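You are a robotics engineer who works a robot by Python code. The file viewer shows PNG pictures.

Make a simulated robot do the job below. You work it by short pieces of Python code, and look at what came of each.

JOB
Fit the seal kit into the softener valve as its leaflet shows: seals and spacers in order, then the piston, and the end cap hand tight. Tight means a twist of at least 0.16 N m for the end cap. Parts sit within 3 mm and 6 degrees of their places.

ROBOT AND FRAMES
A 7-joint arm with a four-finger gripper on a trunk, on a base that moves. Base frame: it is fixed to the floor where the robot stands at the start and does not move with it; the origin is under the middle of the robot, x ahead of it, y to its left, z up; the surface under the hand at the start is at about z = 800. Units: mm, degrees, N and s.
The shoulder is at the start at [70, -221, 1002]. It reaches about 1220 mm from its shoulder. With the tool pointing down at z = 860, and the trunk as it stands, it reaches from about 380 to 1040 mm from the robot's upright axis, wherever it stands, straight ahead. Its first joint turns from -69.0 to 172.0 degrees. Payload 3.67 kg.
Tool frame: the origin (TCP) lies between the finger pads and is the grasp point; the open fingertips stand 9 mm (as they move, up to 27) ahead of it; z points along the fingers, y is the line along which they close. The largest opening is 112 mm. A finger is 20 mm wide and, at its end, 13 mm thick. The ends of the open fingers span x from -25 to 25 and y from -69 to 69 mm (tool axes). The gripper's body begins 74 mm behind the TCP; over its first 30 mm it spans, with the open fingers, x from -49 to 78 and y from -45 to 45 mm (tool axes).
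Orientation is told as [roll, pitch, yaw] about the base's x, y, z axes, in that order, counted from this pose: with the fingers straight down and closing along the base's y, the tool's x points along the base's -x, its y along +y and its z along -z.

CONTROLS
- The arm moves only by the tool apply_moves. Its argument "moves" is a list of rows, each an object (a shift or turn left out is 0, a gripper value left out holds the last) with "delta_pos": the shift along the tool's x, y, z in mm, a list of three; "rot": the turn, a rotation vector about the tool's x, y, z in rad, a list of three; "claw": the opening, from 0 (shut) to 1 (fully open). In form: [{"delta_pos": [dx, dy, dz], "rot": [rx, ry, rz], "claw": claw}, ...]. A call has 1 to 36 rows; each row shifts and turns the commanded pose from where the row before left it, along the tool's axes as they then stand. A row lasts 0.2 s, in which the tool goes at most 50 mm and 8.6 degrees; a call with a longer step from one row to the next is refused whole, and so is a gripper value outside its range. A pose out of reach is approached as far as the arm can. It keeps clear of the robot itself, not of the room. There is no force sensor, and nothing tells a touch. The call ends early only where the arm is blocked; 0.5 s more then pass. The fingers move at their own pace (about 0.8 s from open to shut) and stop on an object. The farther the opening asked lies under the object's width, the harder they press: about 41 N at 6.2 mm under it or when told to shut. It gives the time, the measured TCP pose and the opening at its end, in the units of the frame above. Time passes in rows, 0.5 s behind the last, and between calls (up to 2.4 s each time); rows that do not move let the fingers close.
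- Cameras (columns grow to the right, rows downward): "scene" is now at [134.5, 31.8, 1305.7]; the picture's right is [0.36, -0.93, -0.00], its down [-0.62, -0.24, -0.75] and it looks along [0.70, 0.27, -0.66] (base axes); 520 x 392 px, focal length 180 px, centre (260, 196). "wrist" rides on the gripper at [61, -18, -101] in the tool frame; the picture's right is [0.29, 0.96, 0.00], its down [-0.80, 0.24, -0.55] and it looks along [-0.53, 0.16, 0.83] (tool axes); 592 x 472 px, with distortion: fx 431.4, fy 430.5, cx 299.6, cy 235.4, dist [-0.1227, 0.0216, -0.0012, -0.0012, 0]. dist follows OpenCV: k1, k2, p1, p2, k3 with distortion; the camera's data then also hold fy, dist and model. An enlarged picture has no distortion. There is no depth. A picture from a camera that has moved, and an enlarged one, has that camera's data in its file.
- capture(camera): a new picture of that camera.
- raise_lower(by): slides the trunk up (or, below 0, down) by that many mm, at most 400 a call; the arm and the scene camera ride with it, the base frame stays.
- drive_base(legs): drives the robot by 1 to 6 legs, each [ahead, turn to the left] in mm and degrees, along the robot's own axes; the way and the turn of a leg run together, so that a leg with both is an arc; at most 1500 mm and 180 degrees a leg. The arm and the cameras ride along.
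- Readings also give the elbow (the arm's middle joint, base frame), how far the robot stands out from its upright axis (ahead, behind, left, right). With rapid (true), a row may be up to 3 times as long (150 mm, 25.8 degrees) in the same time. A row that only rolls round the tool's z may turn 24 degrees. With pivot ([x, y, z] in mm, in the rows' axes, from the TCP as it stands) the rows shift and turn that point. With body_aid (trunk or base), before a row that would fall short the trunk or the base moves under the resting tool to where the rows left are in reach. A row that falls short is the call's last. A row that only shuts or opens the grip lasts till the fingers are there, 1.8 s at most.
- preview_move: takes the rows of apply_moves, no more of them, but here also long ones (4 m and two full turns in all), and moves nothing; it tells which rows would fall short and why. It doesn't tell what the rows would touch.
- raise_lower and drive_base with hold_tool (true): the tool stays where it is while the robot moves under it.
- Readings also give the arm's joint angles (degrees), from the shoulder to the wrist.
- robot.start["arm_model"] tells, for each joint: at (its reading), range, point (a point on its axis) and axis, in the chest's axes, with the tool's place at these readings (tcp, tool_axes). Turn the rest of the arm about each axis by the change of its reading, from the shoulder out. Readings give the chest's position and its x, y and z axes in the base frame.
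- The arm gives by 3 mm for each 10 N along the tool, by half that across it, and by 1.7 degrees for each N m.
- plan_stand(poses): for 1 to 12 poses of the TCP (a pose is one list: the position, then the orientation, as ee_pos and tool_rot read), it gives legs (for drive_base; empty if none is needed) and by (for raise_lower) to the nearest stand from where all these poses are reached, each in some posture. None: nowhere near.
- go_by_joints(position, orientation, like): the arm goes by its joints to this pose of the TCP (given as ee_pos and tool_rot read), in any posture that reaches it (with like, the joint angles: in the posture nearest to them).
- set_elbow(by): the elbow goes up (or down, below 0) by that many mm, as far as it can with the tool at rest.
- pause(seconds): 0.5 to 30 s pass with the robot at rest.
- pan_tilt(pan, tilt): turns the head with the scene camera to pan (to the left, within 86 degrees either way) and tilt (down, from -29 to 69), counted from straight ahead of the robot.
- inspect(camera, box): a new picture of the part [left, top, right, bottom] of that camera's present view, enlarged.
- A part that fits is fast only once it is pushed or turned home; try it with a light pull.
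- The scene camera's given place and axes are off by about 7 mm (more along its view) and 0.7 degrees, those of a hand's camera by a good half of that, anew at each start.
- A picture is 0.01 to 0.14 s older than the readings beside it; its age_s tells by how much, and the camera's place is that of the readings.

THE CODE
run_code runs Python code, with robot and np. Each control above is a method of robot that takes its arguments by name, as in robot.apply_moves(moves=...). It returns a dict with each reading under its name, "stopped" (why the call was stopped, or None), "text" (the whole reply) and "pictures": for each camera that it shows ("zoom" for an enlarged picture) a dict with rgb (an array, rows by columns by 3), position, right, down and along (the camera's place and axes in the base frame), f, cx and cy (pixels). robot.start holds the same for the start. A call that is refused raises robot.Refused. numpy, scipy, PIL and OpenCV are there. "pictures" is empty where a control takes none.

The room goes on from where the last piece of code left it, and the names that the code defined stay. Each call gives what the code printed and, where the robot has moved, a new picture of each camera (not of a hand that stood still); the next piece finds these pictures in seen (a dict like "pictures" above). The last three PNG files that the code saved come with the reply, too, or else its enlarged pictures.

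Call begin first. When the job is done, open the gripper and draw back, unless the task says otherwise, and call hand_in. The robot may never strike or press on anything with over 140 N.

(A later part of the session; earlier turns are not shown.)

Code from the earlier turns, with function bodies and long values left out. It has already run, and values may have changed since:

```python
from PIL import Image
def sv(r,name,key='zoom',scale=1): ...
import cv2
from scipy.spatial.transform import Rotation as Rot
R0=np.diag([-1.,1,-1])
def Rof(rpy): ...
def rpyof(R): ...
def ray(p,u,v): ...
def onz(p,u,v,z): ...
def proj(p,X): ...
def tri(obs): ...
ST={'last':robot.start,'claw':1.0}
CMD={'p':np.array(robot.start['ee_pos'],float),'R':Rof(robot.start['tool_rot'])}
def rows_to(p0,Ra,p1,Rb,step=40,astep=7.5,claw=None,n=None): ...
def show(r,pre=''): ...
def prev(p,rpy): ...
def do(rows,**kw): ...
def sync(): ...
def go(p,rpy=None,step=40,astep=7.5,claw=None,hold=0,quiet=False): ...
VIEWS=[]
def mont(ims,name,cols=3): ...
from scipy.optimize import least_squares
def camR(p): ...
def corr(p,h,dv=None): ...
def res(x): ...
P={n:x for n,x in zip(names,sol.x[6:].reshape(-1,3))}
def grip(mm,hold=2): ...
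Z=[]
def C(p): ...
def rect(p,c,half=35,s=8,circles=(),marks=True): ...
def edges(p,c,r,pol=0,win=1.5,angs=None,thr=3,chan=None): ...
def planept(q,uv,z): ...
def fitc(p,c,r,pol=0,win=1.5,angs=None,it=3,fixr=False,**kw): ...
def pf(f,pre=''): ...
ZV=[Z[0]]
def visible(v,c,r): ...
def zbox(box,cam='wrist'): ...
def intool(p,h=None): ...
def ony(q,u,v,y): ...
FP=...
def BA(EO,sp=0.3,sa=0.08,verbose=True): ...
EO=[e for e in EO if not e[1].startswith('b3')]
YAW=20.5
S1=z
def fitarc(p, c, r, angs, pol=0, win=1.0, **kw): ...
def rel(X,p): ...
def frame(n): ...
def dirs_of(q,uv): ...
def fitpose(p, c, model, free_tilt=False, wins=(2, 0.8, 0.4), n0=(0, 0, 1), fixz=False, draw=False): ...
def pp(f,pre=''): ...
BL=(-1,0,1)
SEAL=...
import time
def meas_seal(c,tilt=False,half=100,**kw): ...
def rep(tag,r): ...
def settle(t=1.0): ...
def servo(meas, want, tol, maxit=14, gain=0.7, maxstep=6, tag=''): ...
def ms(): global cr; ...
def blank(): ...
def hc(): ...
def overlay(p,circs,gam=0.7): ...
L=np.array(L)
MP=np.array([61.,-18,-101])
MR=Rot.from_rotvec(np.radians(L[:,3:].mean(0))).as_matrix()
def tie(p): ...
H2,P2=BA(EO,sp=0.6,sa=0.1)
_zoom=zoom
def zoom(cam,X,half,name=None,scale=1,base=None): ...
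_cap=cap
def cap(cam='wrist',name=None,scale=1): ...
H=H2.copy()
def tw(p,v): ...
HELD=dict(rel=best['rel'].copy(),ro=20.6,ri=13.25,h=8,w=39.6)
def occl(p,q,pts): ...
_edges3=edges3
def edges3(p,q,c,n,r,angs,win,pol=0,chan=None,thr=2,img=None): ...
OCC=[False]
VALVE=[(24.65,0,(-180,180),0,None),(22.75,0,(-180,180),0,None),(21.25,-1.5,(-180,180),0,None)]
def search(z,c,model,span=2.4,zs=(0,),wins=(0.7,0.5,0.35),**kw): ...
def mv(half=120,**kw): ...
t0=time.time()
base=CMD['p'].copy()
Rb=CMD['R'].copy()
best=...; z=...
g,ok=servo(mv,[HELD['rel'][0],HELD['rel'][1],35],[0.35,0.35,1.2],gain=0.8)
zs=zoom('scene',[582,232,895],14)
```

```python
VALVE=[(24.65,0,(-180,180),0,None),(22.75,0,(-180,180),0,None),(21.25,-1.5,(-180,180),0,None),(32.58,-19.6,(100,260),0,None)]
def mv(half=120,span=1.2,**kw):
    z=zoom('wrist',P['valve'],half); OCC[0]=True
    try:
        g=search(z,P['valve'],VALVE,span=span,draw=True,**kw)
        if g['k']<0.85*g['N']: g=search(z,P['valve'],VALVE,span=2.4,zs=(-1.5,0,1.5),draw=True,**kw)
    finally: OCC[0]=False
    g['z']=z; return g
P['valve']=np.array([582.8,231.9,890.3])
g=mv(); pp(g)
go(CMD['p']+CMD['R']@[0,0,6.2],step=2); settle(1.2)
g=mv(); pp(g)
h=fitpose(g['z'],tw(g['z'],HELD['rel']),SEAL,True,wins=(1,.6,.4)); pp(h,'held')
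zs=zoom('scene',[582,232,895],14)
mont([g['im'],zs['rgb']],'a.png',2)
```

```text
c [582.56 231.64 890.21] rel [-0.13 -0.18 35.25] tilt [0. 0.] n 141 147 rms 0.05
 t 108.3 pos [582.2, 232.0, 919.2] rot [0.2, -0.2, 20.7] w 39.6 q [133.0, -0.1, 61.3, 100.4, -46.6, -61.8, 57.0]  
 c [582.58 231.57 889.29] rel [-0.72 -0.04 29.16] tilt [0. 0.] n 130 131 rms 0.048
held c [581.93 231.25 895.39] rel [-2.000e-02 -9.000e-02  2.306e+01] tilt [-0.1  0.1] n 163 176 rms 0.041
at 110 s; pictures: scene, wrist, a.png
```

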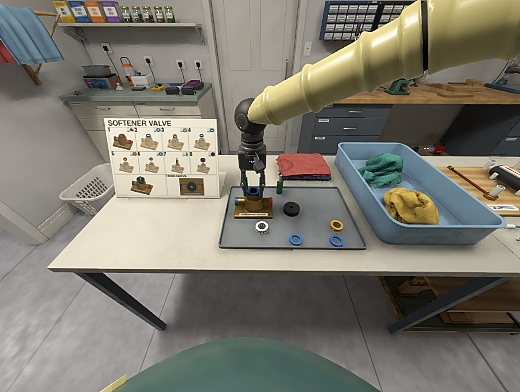

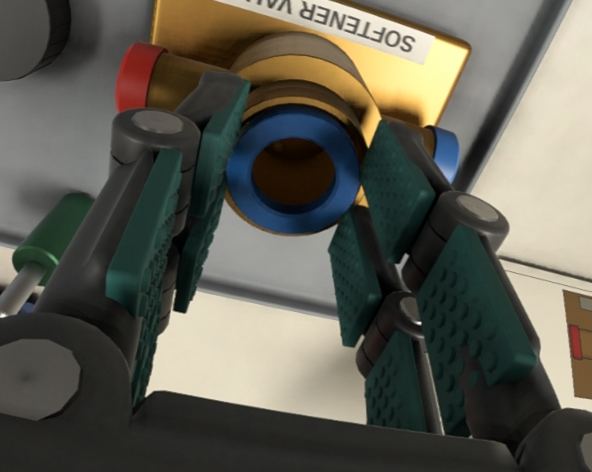

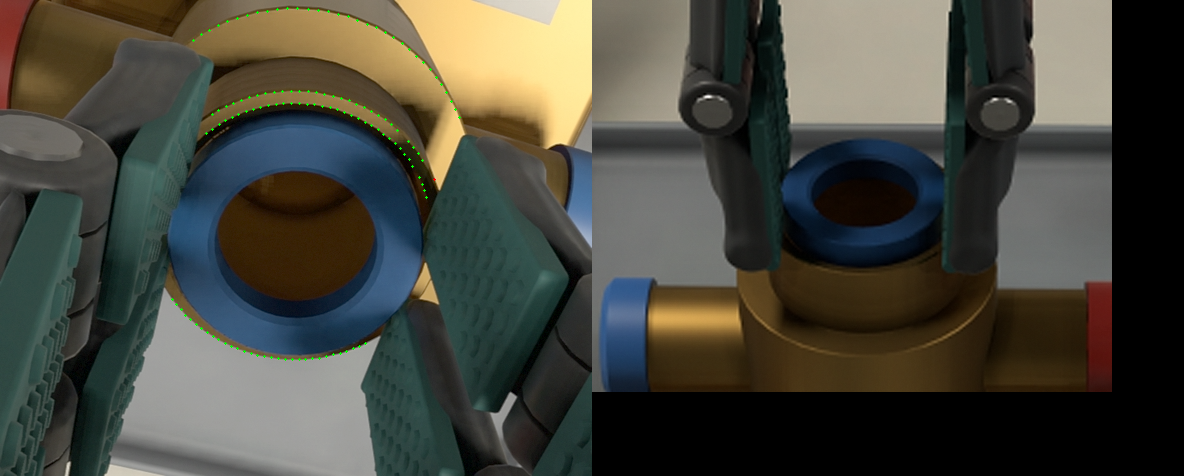

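```python
g,ok=servo(mv,[-0.03,-0.08,28.5],[0.35,0.35,0.6],gain=0.7,maxstep=1)
h=fitpose(g['z'],tw(g['z'],HELD['rel']),SEAL,True,wins=(1,.6,.4)); pp(h,'held')
if ok and abs(h['tilt']).max()<1.5:
    grip(50,hold=3); HELD=None
    w1=zoom('wrist',P['valve'],120)
    go(CMD['p']+[0,0,40],step=15); grip(112,hold=0)
    def look_in():
        Rl=Rot.from_euler('z',YAW,degrees=True).as_matrix()@Rot.from_rotvec(np.radians(22)*np.array([-0.288,0.958,0])).as_matrix()@R0
        campos=P['valve']+[0,0,175]
        go(campos-Rl@MP,Rl,hold=1); settle(0.6)
        return zoom('wrist',P['valve']-[0,0,20],80)
    z=look_in()
    mont([w1['rgb'],z['rgb']],'a.png',2)
```

```text
0 err [-0.69  0.03  0.68] n 130 131 rot [0.2, -0.1, 20.7]
 1 err [0.31 0.09 0.09] n 141 146 rot [0.1, -0.1, 20.6]
held c [582.94 231.77 895.18] rel [ 0.04 -0.11 22.92] tilt [0.3 0.3] n 165 177 rms 0.045
 t 113.5 pos [583.5, 231.6, 918.6] rot [0.1, -0.1, 20.6] w 49.9 q [132.9, -0.1, 61.3, 100.2, -46.5, -61.9, 56.9]  
 t 114.5 pos [582.0, 230.9, 958.2] rot [0.1, -0.1, 20.7] w 49.9 q [134.6, 0.9, 63.1, 98.9, -44.8, -65.2, 55.8]  
 t 115.2 pos [582.5, 230.6, 957.7] rot [0.1, -0.1, 20.7] w 112.1 q [134.6, 0.9, 63.1, 98.9, -44.8, -65.2, 55.7]  
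 t 116.5 pos [598.9, 245.3, 946.6] rot [-6.3, 20.9, 19.5] w 112.1 q [126.9, -6.3, 62.3, 82.5, -34.2, -87.9, 48.1]
at 117 s; pictures: scene, wrist, a.png
```

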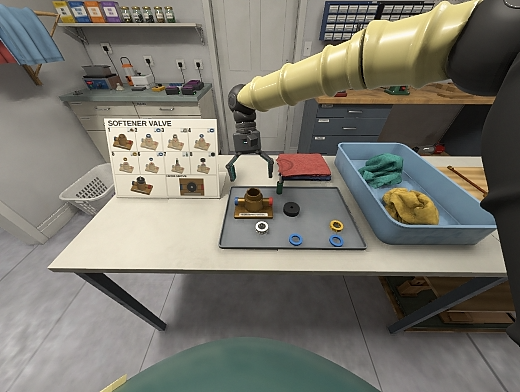

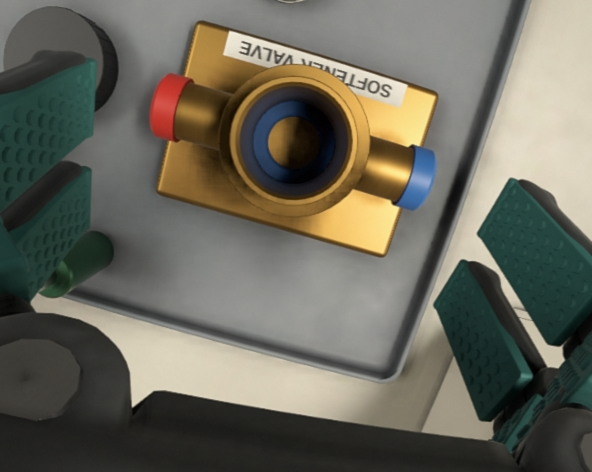

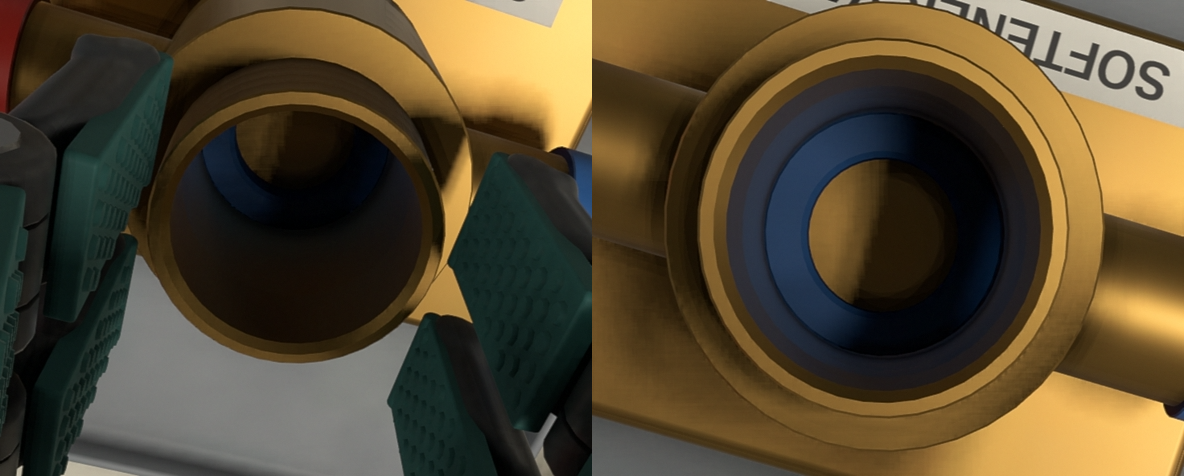

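```python
def depth_top(z,model,guess,rng=6):
    gv=search(z,P['valve'],VALVE[:3],span=1.2); best=None
    for d in np.arange(guess-rng,guess+rng+.1,3):
        try: g=fitpose(z,gv['c']-[0,0,d],model,True,wins=(1.0,.6,.4),draw=True)
        except Exception: continue
        if best is None or g['k']>best['k']: best=g
    pp(gv,'rim'); pp(best,'part'); print('part top against rim',(best['c']-gv['c']).round(2)); return best
SEALTOP=[(13.25,-1,(-180,180),0,None),(14.28,0,(-180,180),0,None),(20.6,-0.4,(-180,180),0,None)]
b=depth_top(z,SEALTOP,53)
Z1=z
go([582,232,960],[0,0,YAW]); grip(56,hold=0)
go([505,170,960]); go([505,170,870],step=30,hold=1); settle()
z=zoom('wrist',P['white'],80)
mont([b['im'],z['rgb']],'a.png',2)
```

```text
rim c [582.15 230.71 889.61] rel [-2.82  0.63 61.52] tilt [0. 0.] n 358 360 rms 0.041
part c [582.17 230.47 841.35] rel [-20.05   5.4  106.35] tilt [-1.8 -7.2] n 210 308 rms 0.081
part top against rim [ 2.000e-02 -2.400e-01 -4.827e+01]
 t 118.1 pos [580.5, 232.2, 958.8] rot [-0.2, 0.1, 20.5] w 112.1 q [135.3, 0.7, 62.9, 98.9, -44.1, -65.4, 55.6]  
 t 118.8 pos [581.1, 231.7, 959.9] rot [0.2, 0.1, 20.4] w 55.8 q [135.1, 0.9, 62.9, 98.9, -44.0, -65.1, 55.5]  
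 t 119.9 pos [503.0, 172.1, 959.9] rot [0.3, -0.1, 20.5] w 55.8 q [140.4, 7.2, 63.5, 113.5, -44.6, -60.5, 61.0]  
 t 120.9 pos [504.0, 169.6, 870.1] rot [0.3, 0.1, 20.5] w 55.8 q [136.4, 3.3, 58.4, 116.2, -50.1, -52.1, 64.4]
at 122 s; pictures: scene, wrist, a.png
```

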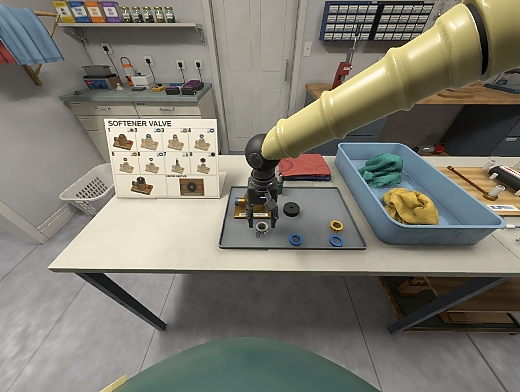

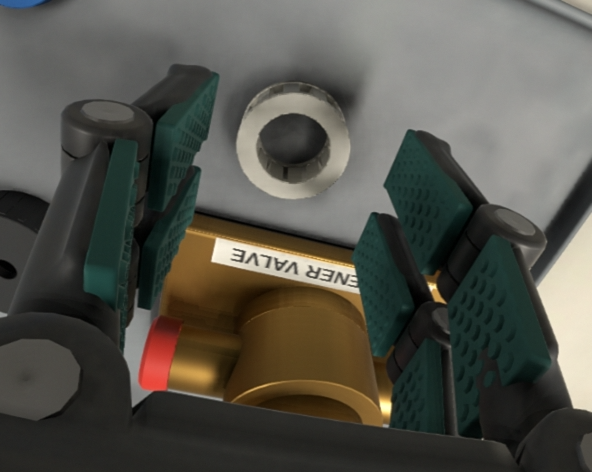

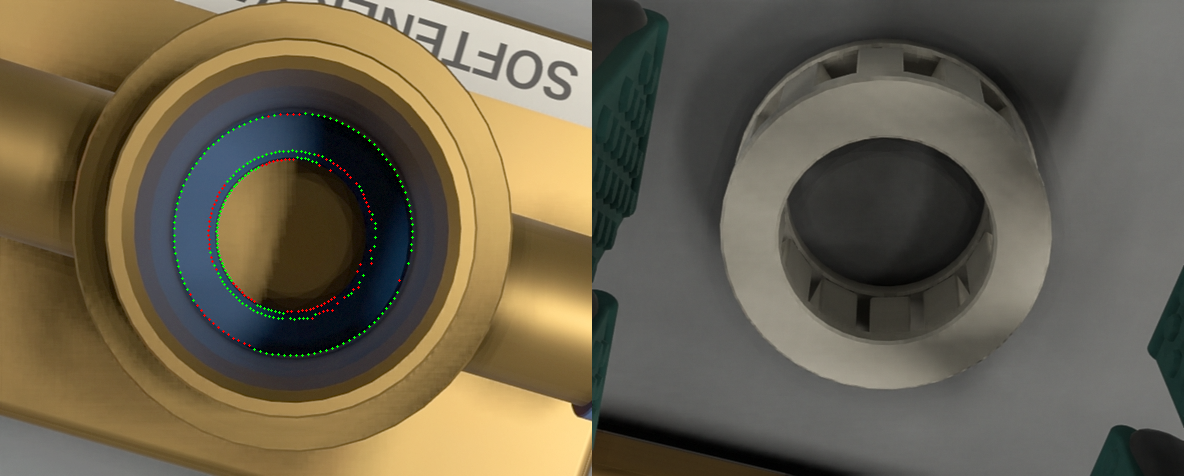

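```python
def joint(pics,model_list,guess,wins=(1.2,.7,.4)):
    rims=[]
    for z in pics:
        OCC[0]=False; rims.append(search(z,P['valve'],VALVE[:3],span=1.2)['c'])
    x=np.array([0,0,-guess,0,0.]); ims=[]
    for wi,win in enumerate(wins):
        n=np.r_[x[3:5],1];n/=np.linalg.norm(n);D=[]
        for z,rc,model in zip(pics,rims,model_list):
            q=C(z);o=np.array(q['position']);az=np.degrees(np.arctan2(rc[1]-o[1],rc[0]-o[0]))
            for r,dz,(a0,a1),pol,chan in model:
                uv=edges3(z,q,rc+x[:3]+n*dz,n,r,az+np.arange(a0,a1,3),win,pol,chan,thr=4)
                if len(uv)==0: continue
                Y=planept(q,uv,rc[2]-1.5); keep=np.hypot(*(Y-rc)[:,:2].T)<20.7
                if x[2]>-3: keep[:]=True
                if keep.any(): D.append((o-rc,r,dz,dirs_of(q,uv[keep]),uv[keep],z))
        def f(x):
            n=np.r_[x[3:5],1];n/=np.linalg.norm(n);out=[]
            for o,r,dz,d,_,_ in D:
                c2=x[:3]+n*dz;Y=o+d*(((c2-o)@n)/(d@n))[:,None];out.append(np.linalg.norm(Y-c2,axis=1)-r)
            return np.concatenate(out)
        s=least_squares(f,x,loss='cauchy',f_scale=0.1,x_scale=[1,1,1,.03,.03]);x=s.x
    ok=abs(s.fun)<0.18
    for z in pics:
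        im=np.ascontiguousarray(np.clip(255*(z['rgb']/255.)**0.6,0,255).astype(np.uint8));i=0
        for d in D:
            for u,v in d[4]:
                if d[5] is z: cv2.circle(im,(int(round(u)),int(round(v))),1,(0,255,0) if ok[i] else (255,0,0),-1)
                i+=1
        ims.append(im)
    return dict(c=x[:3],tilt=np.degrees(x[3:]),k=int(ok.sum()),N=len(ok),ims=ims)
def jbest(pics,models,guesses):
    rs=[]
    for gs in guesses:
        try: rs.append(joint(pics,models,gs))
        except Exception as e: print(e)
    b=max(rs,key=lambda r:r['k']); print('top against rim',b['c'].round(2),'tilt',b['tilt'].round(1),b['k'],b['N']); return b
ST_=[(13.25,-1,(-180,180),1,BL),(20.6,-0.4,(-180,180),-1,(0,0,1))]
b=jbest([w1,Z1],[[(13.25,-1,(-180,180),1,(0,0.3,1)),(20.6,-0.4,(-180,180),-1,(0,0,1)),(13.25,-7,(-60,60),1,BL)],ST_],(47,49,51,53))
mont(b['ims'],'a.png',2)
```

```text
top against rim [  0.08  -0.43 -51.42] tilt [-4.7 -3.9] 272 315
at 122 s; pictures: a.png
```

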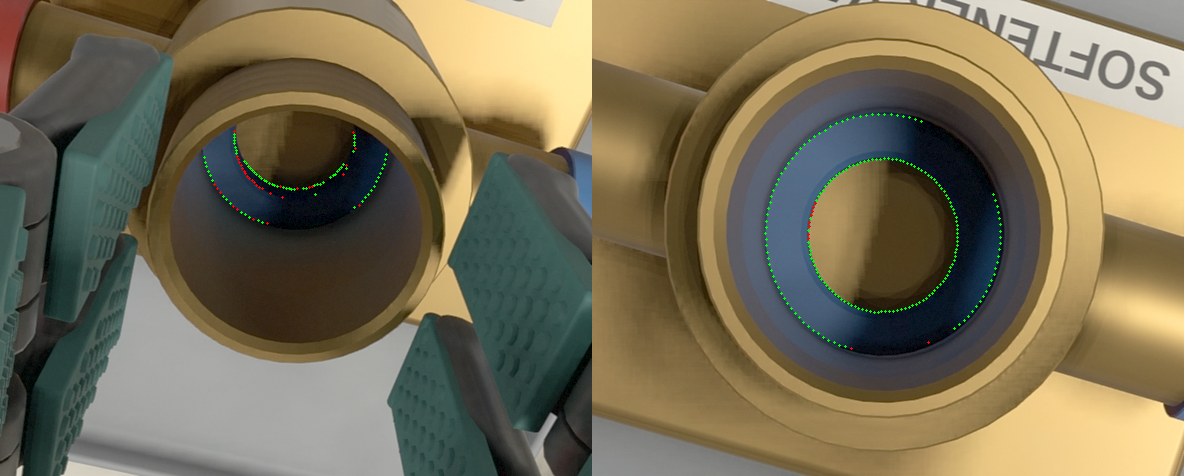

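```python
ST_=[(13.25,-7,(-180,180),1,BL),(20.6,-0.4,(-180,180),-1,(0,0,1))]
SO_=[(20.6,-0.4,(-180,180),-1,(0,0,1)),(13.25,-7,(-70,70),1,BL),(13.25,-1,(-60,60),1,(0,0,1))]
b=jbest([w1,Z1],[SO_,ST_],(49,51,53))
z=zoom('wrist',P['white'],80)
fo=fitc(z,P['white'],20.6,pol=-1,win=2); pf(fo); fi=fitc(z,fo['c'],13.3,pol=1,win=1); pf(fi)
WH=[(13.25,0,(-180,180),1,None),(20.6,0,(-180,180),-1,None)]
g=fitpose(z,fo['c'],WH,True,draw=True); pp(g)
q=C(z); az=np.degrees(np.arctan2(g['c'][1]-q['position'][1],g['c'][0]-q['position'][0]))
for hh in (16,18,20):
    print(hh,fitarc(z,g['c']-[0,0,hh],13.25,az+np.arange(-45,45,3),win=0.7,pol=1)[0]-g['c'][2],fitarc(z,g['c']-[0,0,hh],20.6,az+np.arange(140,220,3),win=0.5,pol=0)[0]-g['c'][2])
mont(b['ims']+[g['im']],'a.png',3)
```

```text
top against rim [ 2.000e-02  9.000e-02 -4.917e+01] tilt [-1.2  2.5] 218 268
 [505.03 170.1  820.46] r 20.55 n 60 77 rms 0.09
 [505.09 170.07 820.46] r 13.42 n 84 88 rms 0.03
 c [504.78 169.87 821.14] rel [-8.000e-01 -4.000e-02  4.896e+01] tilt [ 0.5 -0.9] n 141 227 rms 0.074
16 -16.491552596590054 -14.172295147366071
18 -16.504499665825733 -15.913328831467993
Traceback (most recent call last):
  File "code34", line 11, in <module>
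    print(hh,fitarc(z,g['c']-[0,0,hh],13.25,az+np.arange(-45,45,3),win=0.7,pol=1)[0]-g['c'][2],fitarc(z,g['c']-[0,0,hh],20.6,az+np.arange(140,220,3),win=0.5,pol=0)[0]-g['c'][2])
             ~~~~~~^^^^^^^^^^^^^^^^^^^^^^^^^^^^^^^^^^^^^^^^^^^^^^^^^^^^^^^^^^^^^^
  File "code19", line 5, in fitarc
    s=least_squares(lambda x:np.hypot(*(planept(q,uv,x[0])[:,:2]-c[:2]).T)-r,[c[2]],loss='cauchy',f_scale=0.1)
  File "code19", line 5, in <lambda>
    s=least_squares(lambda x:np.hypot(*(planept(q,uv,x[0])[:,:2]-c[:2]).T)-r,[c[2]],loss='cauchy',f_scale=0.1)
                                        ~~~~~~~^^^^^^^^^^^
  File "code10", line 32, in planept
    d=np.outer((uv[:,0]-q['cx'])/q['f'],q['right'])+np.outer((uv[:,1]-q['cy'])/q['f'],q['down'])+np.array(q['along'])
                ~~^^^^^
IndexError: too many indices for array: array is 1-dimensional, but 2 were indexed
at 122 s; pictures: 344_zoom.png
```

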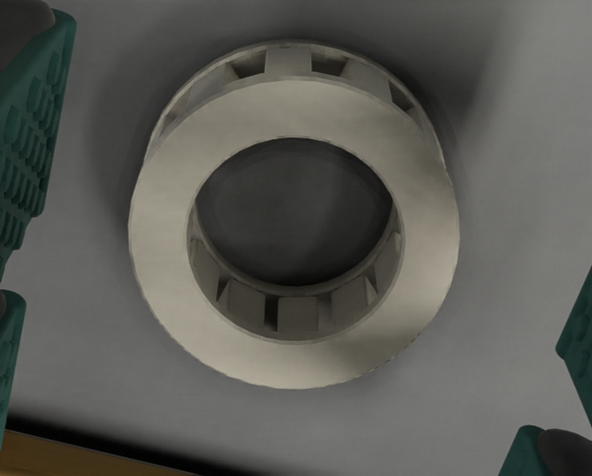

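```python
WH=[(13.42,0,(-180,180),1,None),(20.6,0,(-80,80),-1,None),(20.6,0,(130,230),-1,None)]
def mpart(model,c,half=100,tilt=False,span=1.2):
    z=zoom('wrist',c,half); g=search(z,c,model,span=span,wins=(1.2,.7,.4),draw=True,free_tilt=tilt); g['z']=z; return g
cw=P['white'].copy()
def mw():
    global cw
    g=mpart(WH,cw); cw=g['c'].copy(); return g
g=mw(); pp(g)
go(CMD['p']+CMD['R']@(g['rel']-[0,0,19.5]),step=10)
g,ok=servo(mw,[0,0,19.5],[0.6,0.8,0.8])
if ok:
    grip(37.3,hold=3); settle()
    g=mpart(WH,cw,tilt=True); pp(g,'held')
    HELD=dict(rel=g['rel'].copy(),ro=20.6,ri=13.25,h=18)
zs=zoom('scene',cw,14)
mont([g['im'],zs['rgb']],'a.png',2)
```

```text
c [505.12 170.07 820.3 ] rel [-1.18e+00  3.00e-02  4.98e+01] tilt [0. 0.] n 168 178 rms 0.041
 t 123.1 pos [504.9, 168.9, 838.1] rot [0.3, 0.1, 20.5] w 55.8 q [134.8, 1.9, 56.6, 116.7, -52.3, -49.4, 65.8]  
 0 err [-0.55  0.48 -0.34] n 167 181 rot [0.3, 0.1, 20.5]
 t 125.5 pos [503.0, 171.2, 838.9] rot [0.3, 0.1, 20.5] w 39.5 q [134.8, 1.8, 56.6, 116.6, -52.2, -49.4, 65.8]  
held c [503.98 170.48 820.77] rel [-0.56 -0.04 19.38] tilt [ 0.  -0.3] n 127 156 rms 0.041
at 127 s; pictures: scene, wrist, a.png
```

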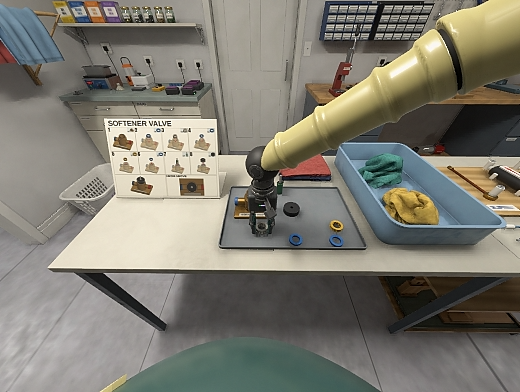

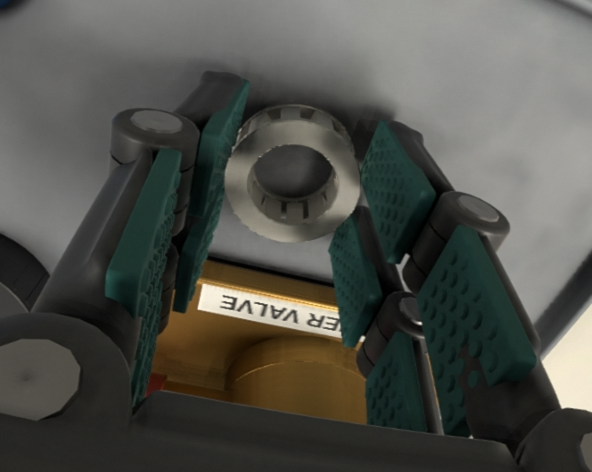

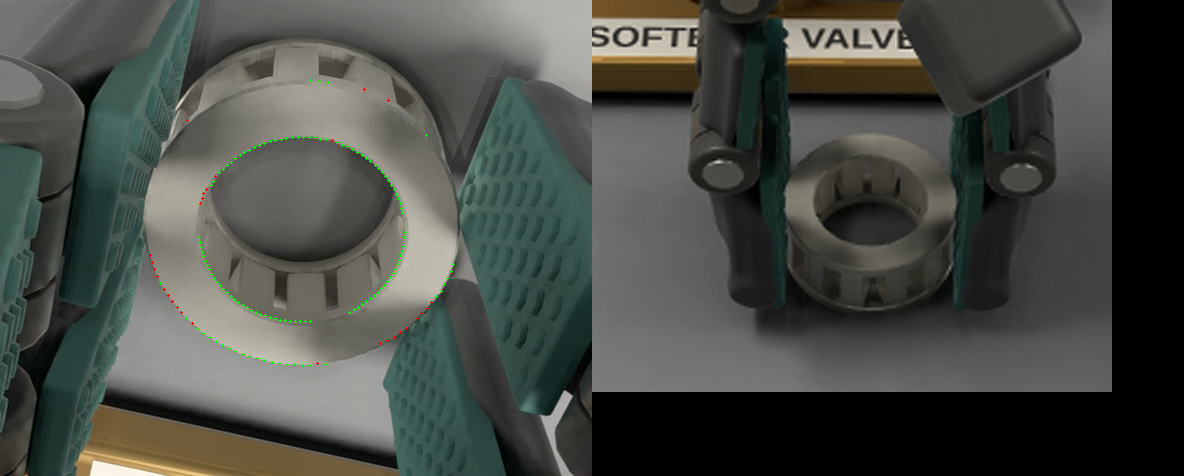

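```python
def carry():
    go(CMD['p']+[0,0,15],step=8,quiet=True)
    go([CMD['p'][0],CMD['p'][1],965],step=30,quiet=True)
    go([582.6,231.9,960],[0,0,YAW],step=30,quiet=True)
def mheld(model,z=None):
    if z is None: z=zoom('wrist',np.array(ST['last']['ee_pos'])+CMD['R']@HELD['rel'],110)
    g=search(z,tw(z,HELD['rel']),model,span=0.0,wins=(1.0,.6,.4),draw=True,free_tilt=True); g['z']=z
    g['tt']=np.degrees((z['R'].T@g['n'])[:2]); pp(g,'held'); return g
def hover(model,gap=4):
    zb=HELD['rel'][2]+HELD['h']
    go([582.6,231.9,890.3+zb+gap+8],step=15,hold=1,quiet=True); settle()
    h=mheld(model)
    if h['k']>0.6*h['N']: HELD['rel']=h['rel'].copy()
    g=mv(span=2.4); pp(g,'valve')
    want=np.array([HELD['rel'][0],HELD['rel'][1],HELD['rel'][2]+HELD['h']+gap])
    go(CMD['p']+CMD['R']@(g['rel']-want),step=4,quiet=True)
    g,ok=servo(mv,want,[0.35,0.35,1.2],gain=0.7,maxstep=2)
    zs=zoom('scene',[582,232,895],14)
    mont([h['im'],g['im'],zs['rgb']],'a.png',3)
    return g,ok
carry(); g,ok=hover(WH)
```

```text
held c [581.16 231.34 920.03] rel [-0.6  -0.04 19.41] tilt [-0.3 -0.1] n 133 146 rms 0.036
valve c [582.44 231.66 890.1 ] rel [-1.89 -0.36 49.33] tilt [0. 0.] n 137 154 rms 0.055
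 0 err [ 0.19 -0.69  0.18] n 139 147 rot [0.3, -0.1, 20.6]
 1 err [0.31 0.49 0.1 ] n 148 157 rot [0.3, -0.1, 20.6]
 2 err [0.32 0.49 0.08] n 147 155 rot [0.3, -0.1, 20.6]
 3 err [-0.59 -0.36 -0.03] n 134 143 rot [0.3, -0.1, 20.6]
 4 err [ 0.22 -0.1  -0.21] n 145 153 rot [0.3, -0.1, 20.6]
at 141 s; pictures: scene, wrist, a.png
```

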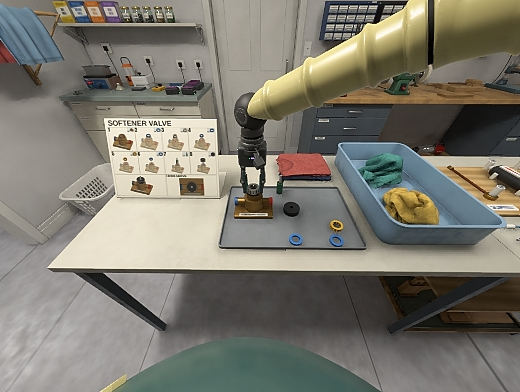

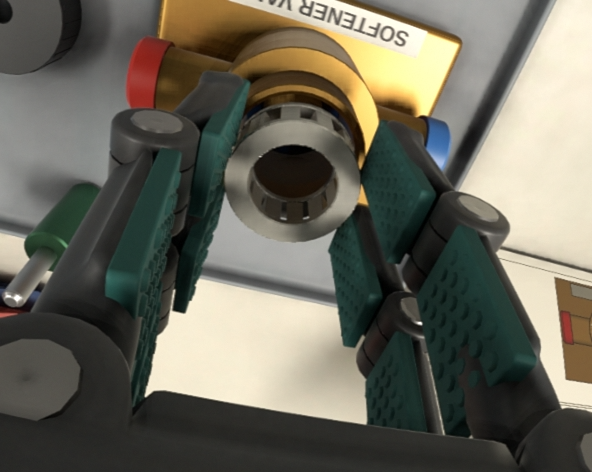

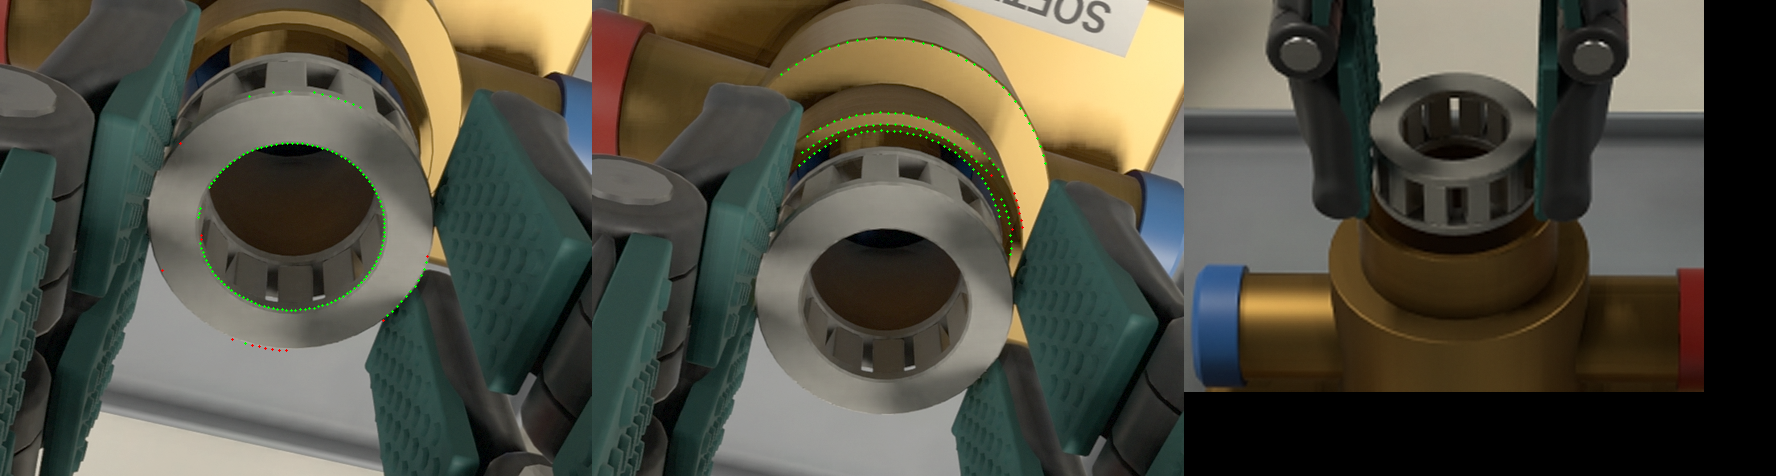

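```python
def lower(model,g,zrel,steps=2):
    for k in range(steps,0,-1):
        e=g['rel']-[HELD['rel'][0],HELD['rel'][1],zrel]
        go(CMD['p']+CMD['R']@np.array([0.5*np.clip(e[0],-1,1),0.5*np.clip(e[1],-1,1),e[2]/k]),step=2,quiet=True); settle()
        g=mv(); pp(g,'valve'); h=mheld(model,g['z'])
        if h['k']>0.6*h['N'] and (abs(h['tt']).max()>2.5 or abs(h['rel'][2]-HELD['rel'][2])>1): print('part shifted'); break
    zs=zoom('scene',[582,232,895],14)
    mont([h['im'],g['im'],zs['rgb']],'a.png',3)
    return g,h
g,h=lower(WH,g,29.3)
```

```text
valve c [583.55 231.61 890.7 ] rel [-0.64  0.25 35.21] tilt [0. 0.] n 123 129 rms 0.045
held c [583.6  231.23 906.48] rel [-0.58 -0.04 19.43] tilt [-0.4 -0.1] n 136 152 rms 0.039
valve c [582.26 231.39 890.06] rel [-0.34 -0.14 29.24] tilt [0. 0.] n 126 133 rms 0.048
held c [582.51 231.54 899.76] rel [-0.64 -0.03 19.55] tilt [-0.4 -0.3] n 139 154 rms 0.037
at 145 s; pictures: scene, wrist, a.png
```

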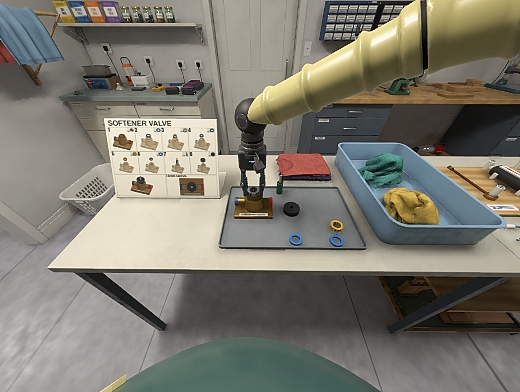

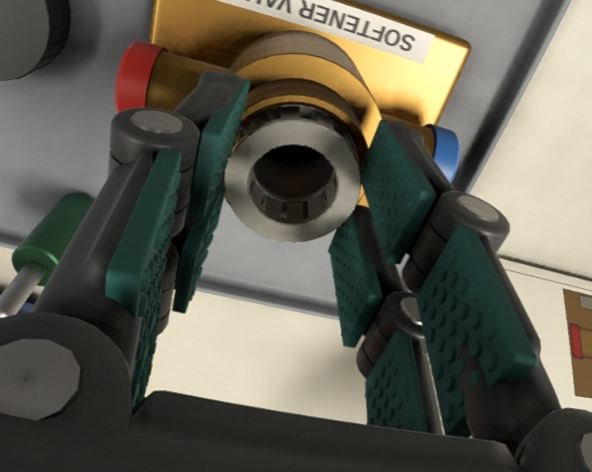

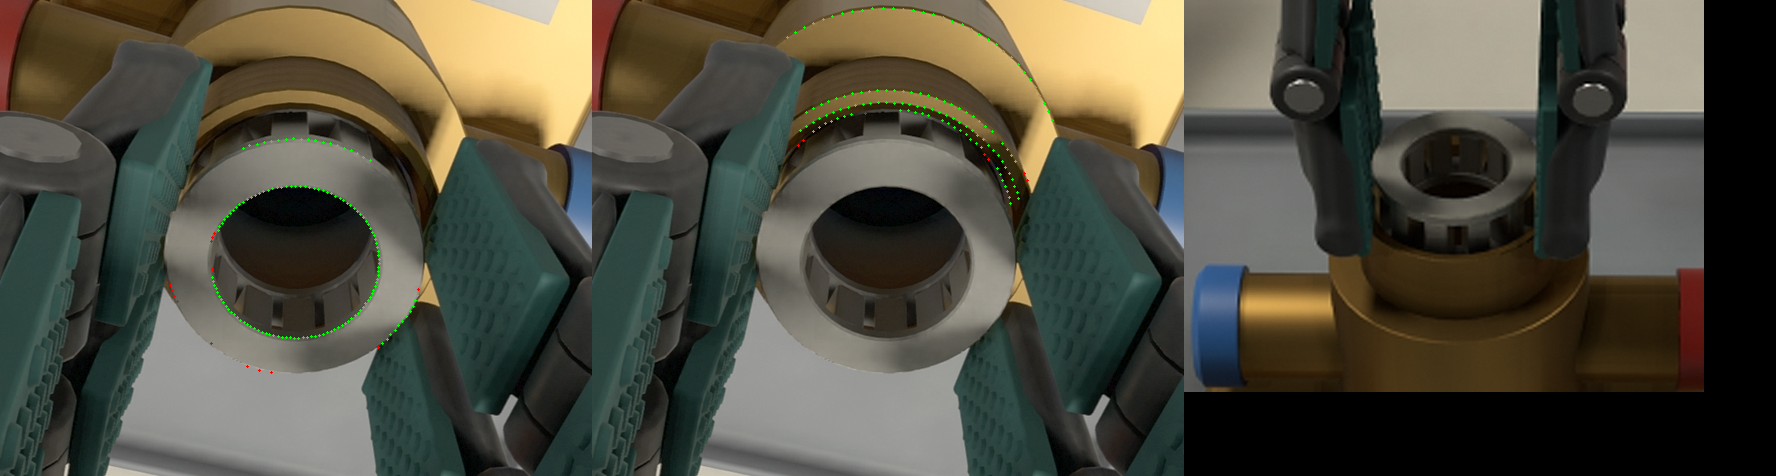

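```python
def release_look():
    global HELD
    grip(50,hold=3); HELD=None
    w1=zoom('wrist',P['valve'],120)
    go(CMD['p']+[0,0,40],step=15,quiet=True); grip(112,hold=0)
    z=look_in(); return w1,z
w2,Z2=release_look()
b=jbest([w2,Z2],[[(13.42,0,(-180,180),1,None),(20.6,0,(-180,180),-1,None)]]*2,(29,31,33))
mont(b['ims'],'a.png',2)
```

```text
t 145.7 pos [582.7, 231.8, 920.3] rot [0.3, -0.1, 20.6] w 49.9 q [133.2, -0.2, 61.0, 100.3, -46.1, -61.6, 56.7]  
 t 147.5 pos [583.1, 231.2, 958.9] rot [0.3, 0.0, 20.6] w 111.6 q [135.0, 0.9, 62.8, 98.9, -44.2, -64.9, 55.4]  
 t 148.8 pos [598.5, 244.1, 947.9] rot [-6.7, 21.0, 19.3] w 111.6 q [127.2, -6.6, 61.9, 82.4, -33.8, -87.9, 47.9]  
top against rim [ -0.3   -0.82 -32.72] tilt [-5.  -6.4] 260 336
at 149 s; pictures: scene, wrist, a.png
```

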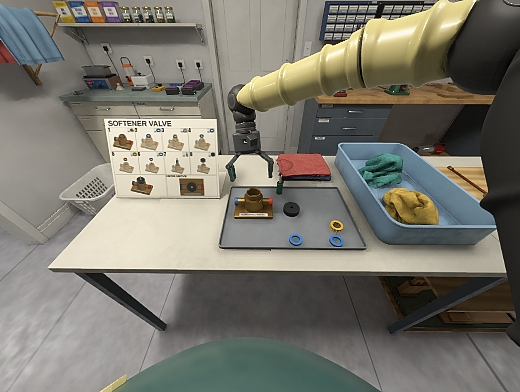

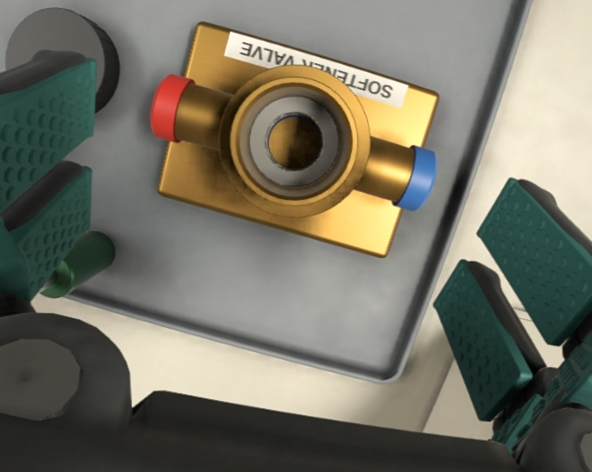

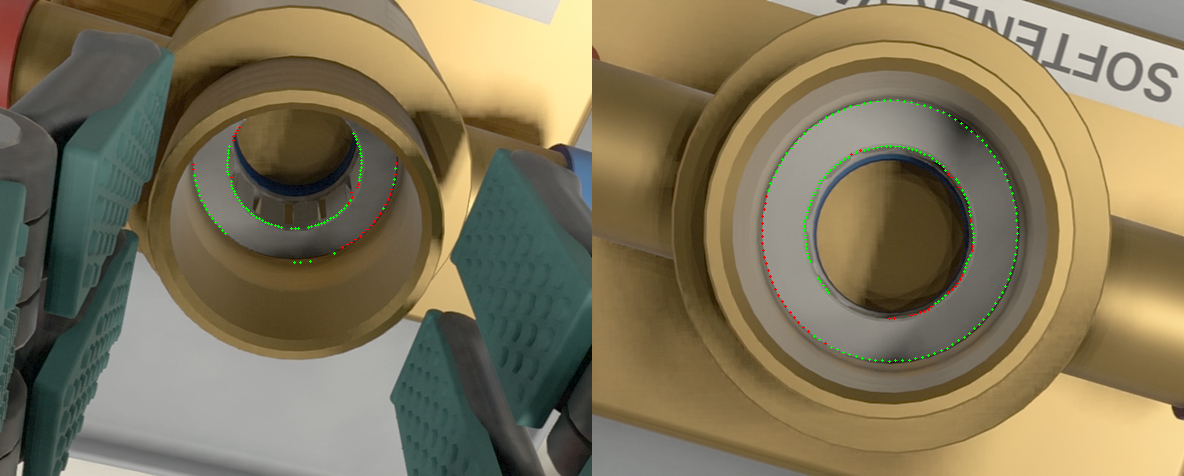

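```python
def ov2(pics,off,radii=(13.42,20.6)):
    ims=[]
    for z in pics:
        rc=search(z,P['valve'],VALVE[:3],span=1.2)['c']; q=C(z)
        s=2; im=np.ascontiguousarray(np.array(Image.fromarray(np.clip(255*(z['rgb']/255.)**0.6,0,255).astype(np.uint8)).resize((z['rgb'].shape[1]*s,z['rgb'].shape[0]*s),Image.LANCZOS)))
        a=np.radians(np.arange(0,360,10)); c=rc+off
        for r in radii:
            for u,v in proj(q,np.c_[c[0]+r*np.cos(a),c[1]+r*np.sin(a),np.full(len(a),c[2])]): cv2.circle(im,(int(round((u+.5)*s-.5)),int(round((v+.5)*s-.5))),1,(255,0,0),-1)
        ims.append(im[60:860,190:990])
    mont(ims,'a.png',2)
ov2([w2,Z2],np.array([-0.2,-0.6,-32.0]))
```

```text
at 149 s; pictures: a.png
```

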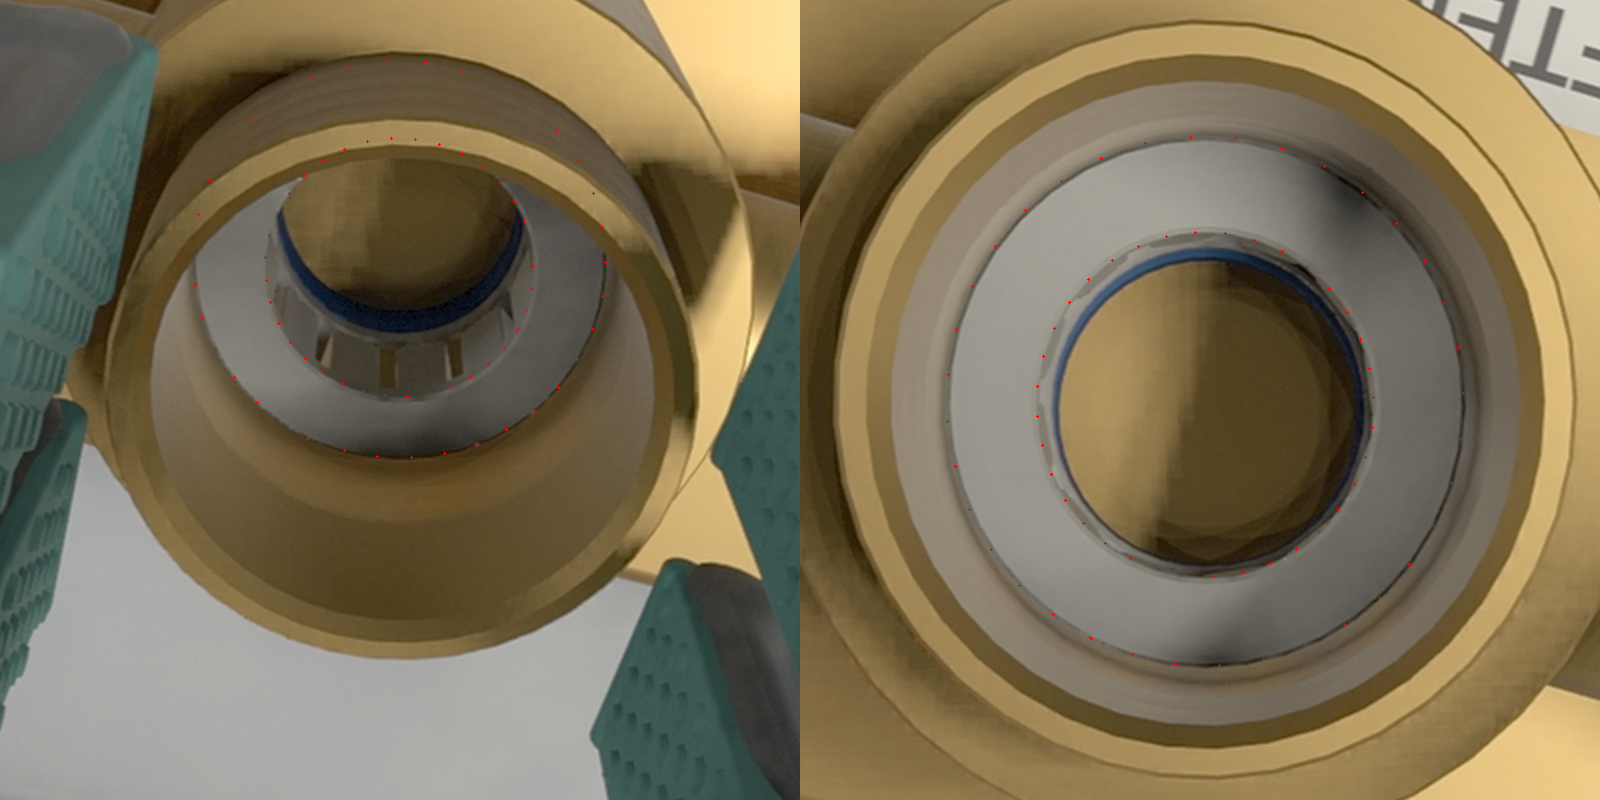

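```python
go([582,232,960],[0,0,YAW],quiet=True); grip(54,hold=0)
go([504,54,960],quiet=True); go([504,54,855],step=30,hold=1); settle()
cr=np.array([504,54,810.])
def ms():
    global cr
    g=mpart(SEAL,cr); cr=g['c'].copy(); return g
g=ms(); pp(g)
v=cap()
def tray_marks(v,c,zs=(803,811)):
    im=np.ascontiguousarray(v['rgb'].copy()); Ry=Rof([0,0,YAW])
    for zz,col in zip(zs,((255,0,0),(0,255,0))):
        for y in np.arange(-34,35,2):
            u,vv=proj(C(v),np.r_[c[:2],zz]+Ry@[25,y,0])[0]; cv2.circle(im,(int(u),int(vv)),0,col,-1)
    return im
z=zoom('wrist',cr+CMD['R']@[15,0,0],100)
zs=zoom('scene',cr,14)
mont([tray_marks(z,cr),zs['rgb']],'a.png',2)
```

```text
t 151.1 pos [581.9, 233.2, 959.7] rot [-0.2, -0.3, 20.6] w 54.1 q [135.1, 0.8, 63.1, 99.1, -44.6, -65.2, 56.0]  
 t 154.0 pos [502.7, 53.2, 854.0] rot [0.0, -0.1, 20.5] w 54.1 q [137.9, 14.5, 52.4, 126.4, -56.8, -50.4, 63.1]  
 c [504.19  53.56 811.2 ] rel [-1.28  0.77 42.97] tilt [0. 0.] n 179 179 rms 0.033
at 155 s; pictures: scene, wrist, a.png
```

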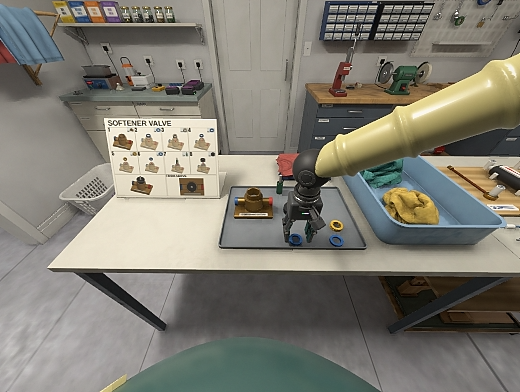

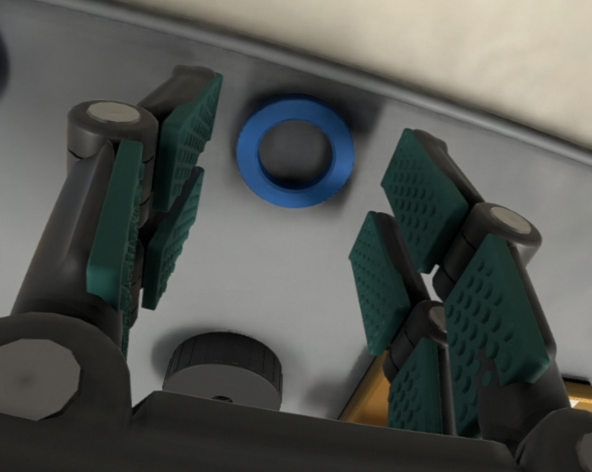

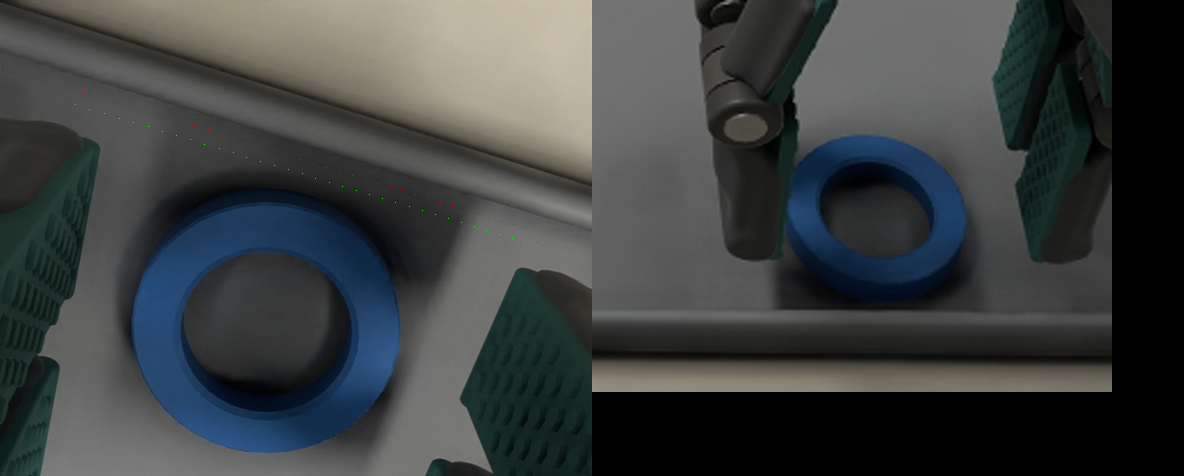

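```python
def pick(meas,model,ztop,h,tol=(0.6,0.8,0.5),wx=0.0):
    global HELD
    g=meas(); go(CMD['p']+CMD['R']@(g['rel']-[wx,0,ztop+1]),step=8,quiet=True)
    g,ok=servo(meas,[wx,0,ztop],tol)
    if not ok: return False
    grip(37.3,hold=3); settle()
    g=mpart(model,g['c'],tilt=True); pp(g,'gripped')
    HELD=dict(rel=g['rel'].copy(),ro=20.6,ri=13.25,h=h)
    return g['k']>0.6*g['N'] and abs(g['tilt']).max()<2 and ST['last']['width']>38
if pick(ms,SEAL,23.2,8):
    carry(); g,ok=hover(SEAL)
```

```text
0 err [-0.08 -0.12  2.01] n 171 173 rot [0.0, -0.1, 20.5]
 1 err [-0.03  0.1   0.89] n 170 171 rot [0.0, -0.1, 20.5]
 2 err [ 0.05 -0.68 -0.27] n 171 172 rot [0.0, -0.1, 20.5]
 t 161.6 pos [503.8, 55.1, 834.1] rot [0.0, -0.1, 20.5] w 39.9 q [136.5, 13.4, 51.4, 126.5, -58.9, -48.7, 64.5]  
gripped c [504.12  54.14 811.74] rel [-0.09  0.06 22.37] tilt [-0.   0.1] n 166 172 rms 0.034
held c [581.1  232.4  910.29] rel [-0.12  0.07 22.43] tilt [-0.   0.4] n 161 173 rms 0.053
valve c [583.17 232.27 889.95] rel [-2.   -0.76 42.77] tilt [0. 0.] n 131 141 rms 0.056
 0 err [-0.67  0.45 -0.16] n 137 143 rot [0.1, -0.1, 20.6]
 1 err [ 0.15  0.14 -0.18] n 144 149 rot [0.1, -0.1, 20.6]
at 172 s; pictures: scene, wrist, a.png
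```

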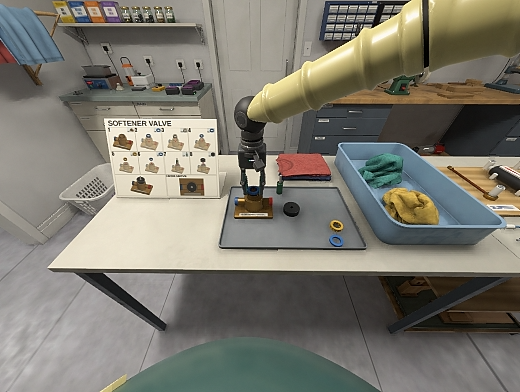

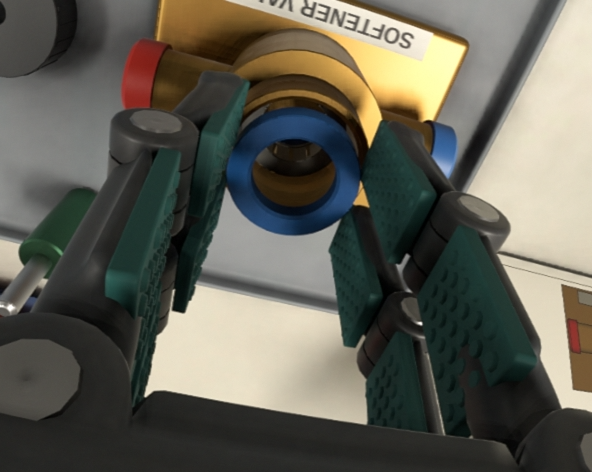

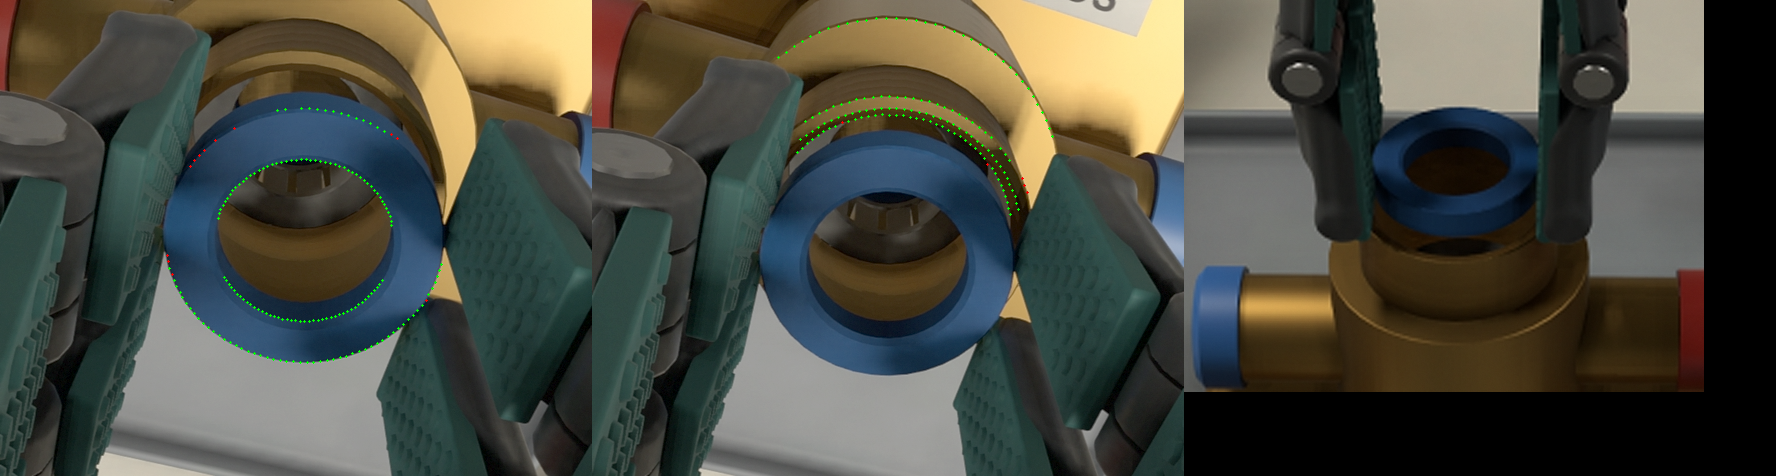

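```python
g,h=lower(SEAL,g,28.6,steps=1)
g,ok=servo(mv,[HELD['rel'][0],HELD['rel'][1],28.4],[0.35,0.35,0.6],gain=0.7,maxstep=1)
h=mheld(SEAL,g['z'])
if ok and abs(h['tilt']).max()<1.5:
    w3,Z3=release_look()
    b=jbest([w3,Z3],[[(20.6,-0.4,(-180,180),-1,BL),(13.25,-1,(110,250),1,BL),(13.25,-1,(-60,60),1,(0,0,1))],[(20.6,-0.4,(-180,180),-1,BL)]],(22,24,26))
    ov2([w3,Z3],b['c'],(14.28,20.4))
```

```text
valve c [581.75 231.58 890.52] rel [ 0.33  0.56 28.46] tilt [0. 0.] n 140 144 rms 0.054
held c [582.25 231.18 896.87] rel [1.000e-02 1.000e-02 2.211e+01] tilt [0.4 0.3] n 168 175 rms 0.048
 0 err [0.46 0.49 0.05] n 138 142 rot [0.1, -0.1, 20.6]
 1 err [-0.53 -0.37  0.21] n 122 131 rot [0.1, -0.1, 20.6]
 2 err [ 0.61 -0.22  0.05] n 133 140 rot [0.1, -0.1, 20.6]
 3 err [-0.36 -0.09  0.18] n 118 133 rot [0.1, -0.2, 20.6]
 4 err [0.4  0.1  0.08] n 143 146 rot [0.1, -0.2, 20.6]
 5 err [0.39 0.1  0.09] n 145 147 rot [0.1, -0.2, 20.6]
 6 err [0.4  0.1  0.08] n 143 147 rot [0.1, -0.2, 20.6]
 7 err [-0.6   0.26  0.29] n 117 117 rot [0.1, -0.2, 20.6]
 8 err [-0.6   0.26  0.31] n 118 118 rot [0.1, -0.2, 20.6]
 9 err [ 0.25 -0.5   0.11] n 137 141 rot [0.1, -0.1, 20.6]
 10 err [ 0.25 -0.5   0.15] n 134 136 rot [0.1, -0.2, 20.6]
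 11 err [0.29 0.18 0.  ] n 141 145 rot [0.1, -0.2, 20.6]
held c [582.82 231.33 895.72] rel [2.000e-02 1.000e-02 2.206e+01] tilt [0.4 0.4] n 169 176 rms 0.046
 t 194.1 pos [583.1, 231.7, 916.9] rot [0.1, -0.2, 20.6] w 50.4 q [133.3, -0.5, 60.7, 100.2, -46.0, -61.5, 56.6]  
 t 195.9 pos [582.9, 230.2, 957.3] rot [0.1, 0.0, 20.5] w 111.9 q [135.1, 0.7, 62.6, 98.7, -44.0, -65.0, 55.2]  
 t 197.2 pos [598.4, 245.0, 946.9] rot [-6.5, 21.1, 19.4] w 111.9 q [127.4, -6.7, 61.8, 82.5, -33.5, -87.8, 47.9]  
top against rim [  0.39   0.25 -23.34] tilt [0.  0.5] 255 267
at 198 s; pictures: scene, wrist, a.png
```

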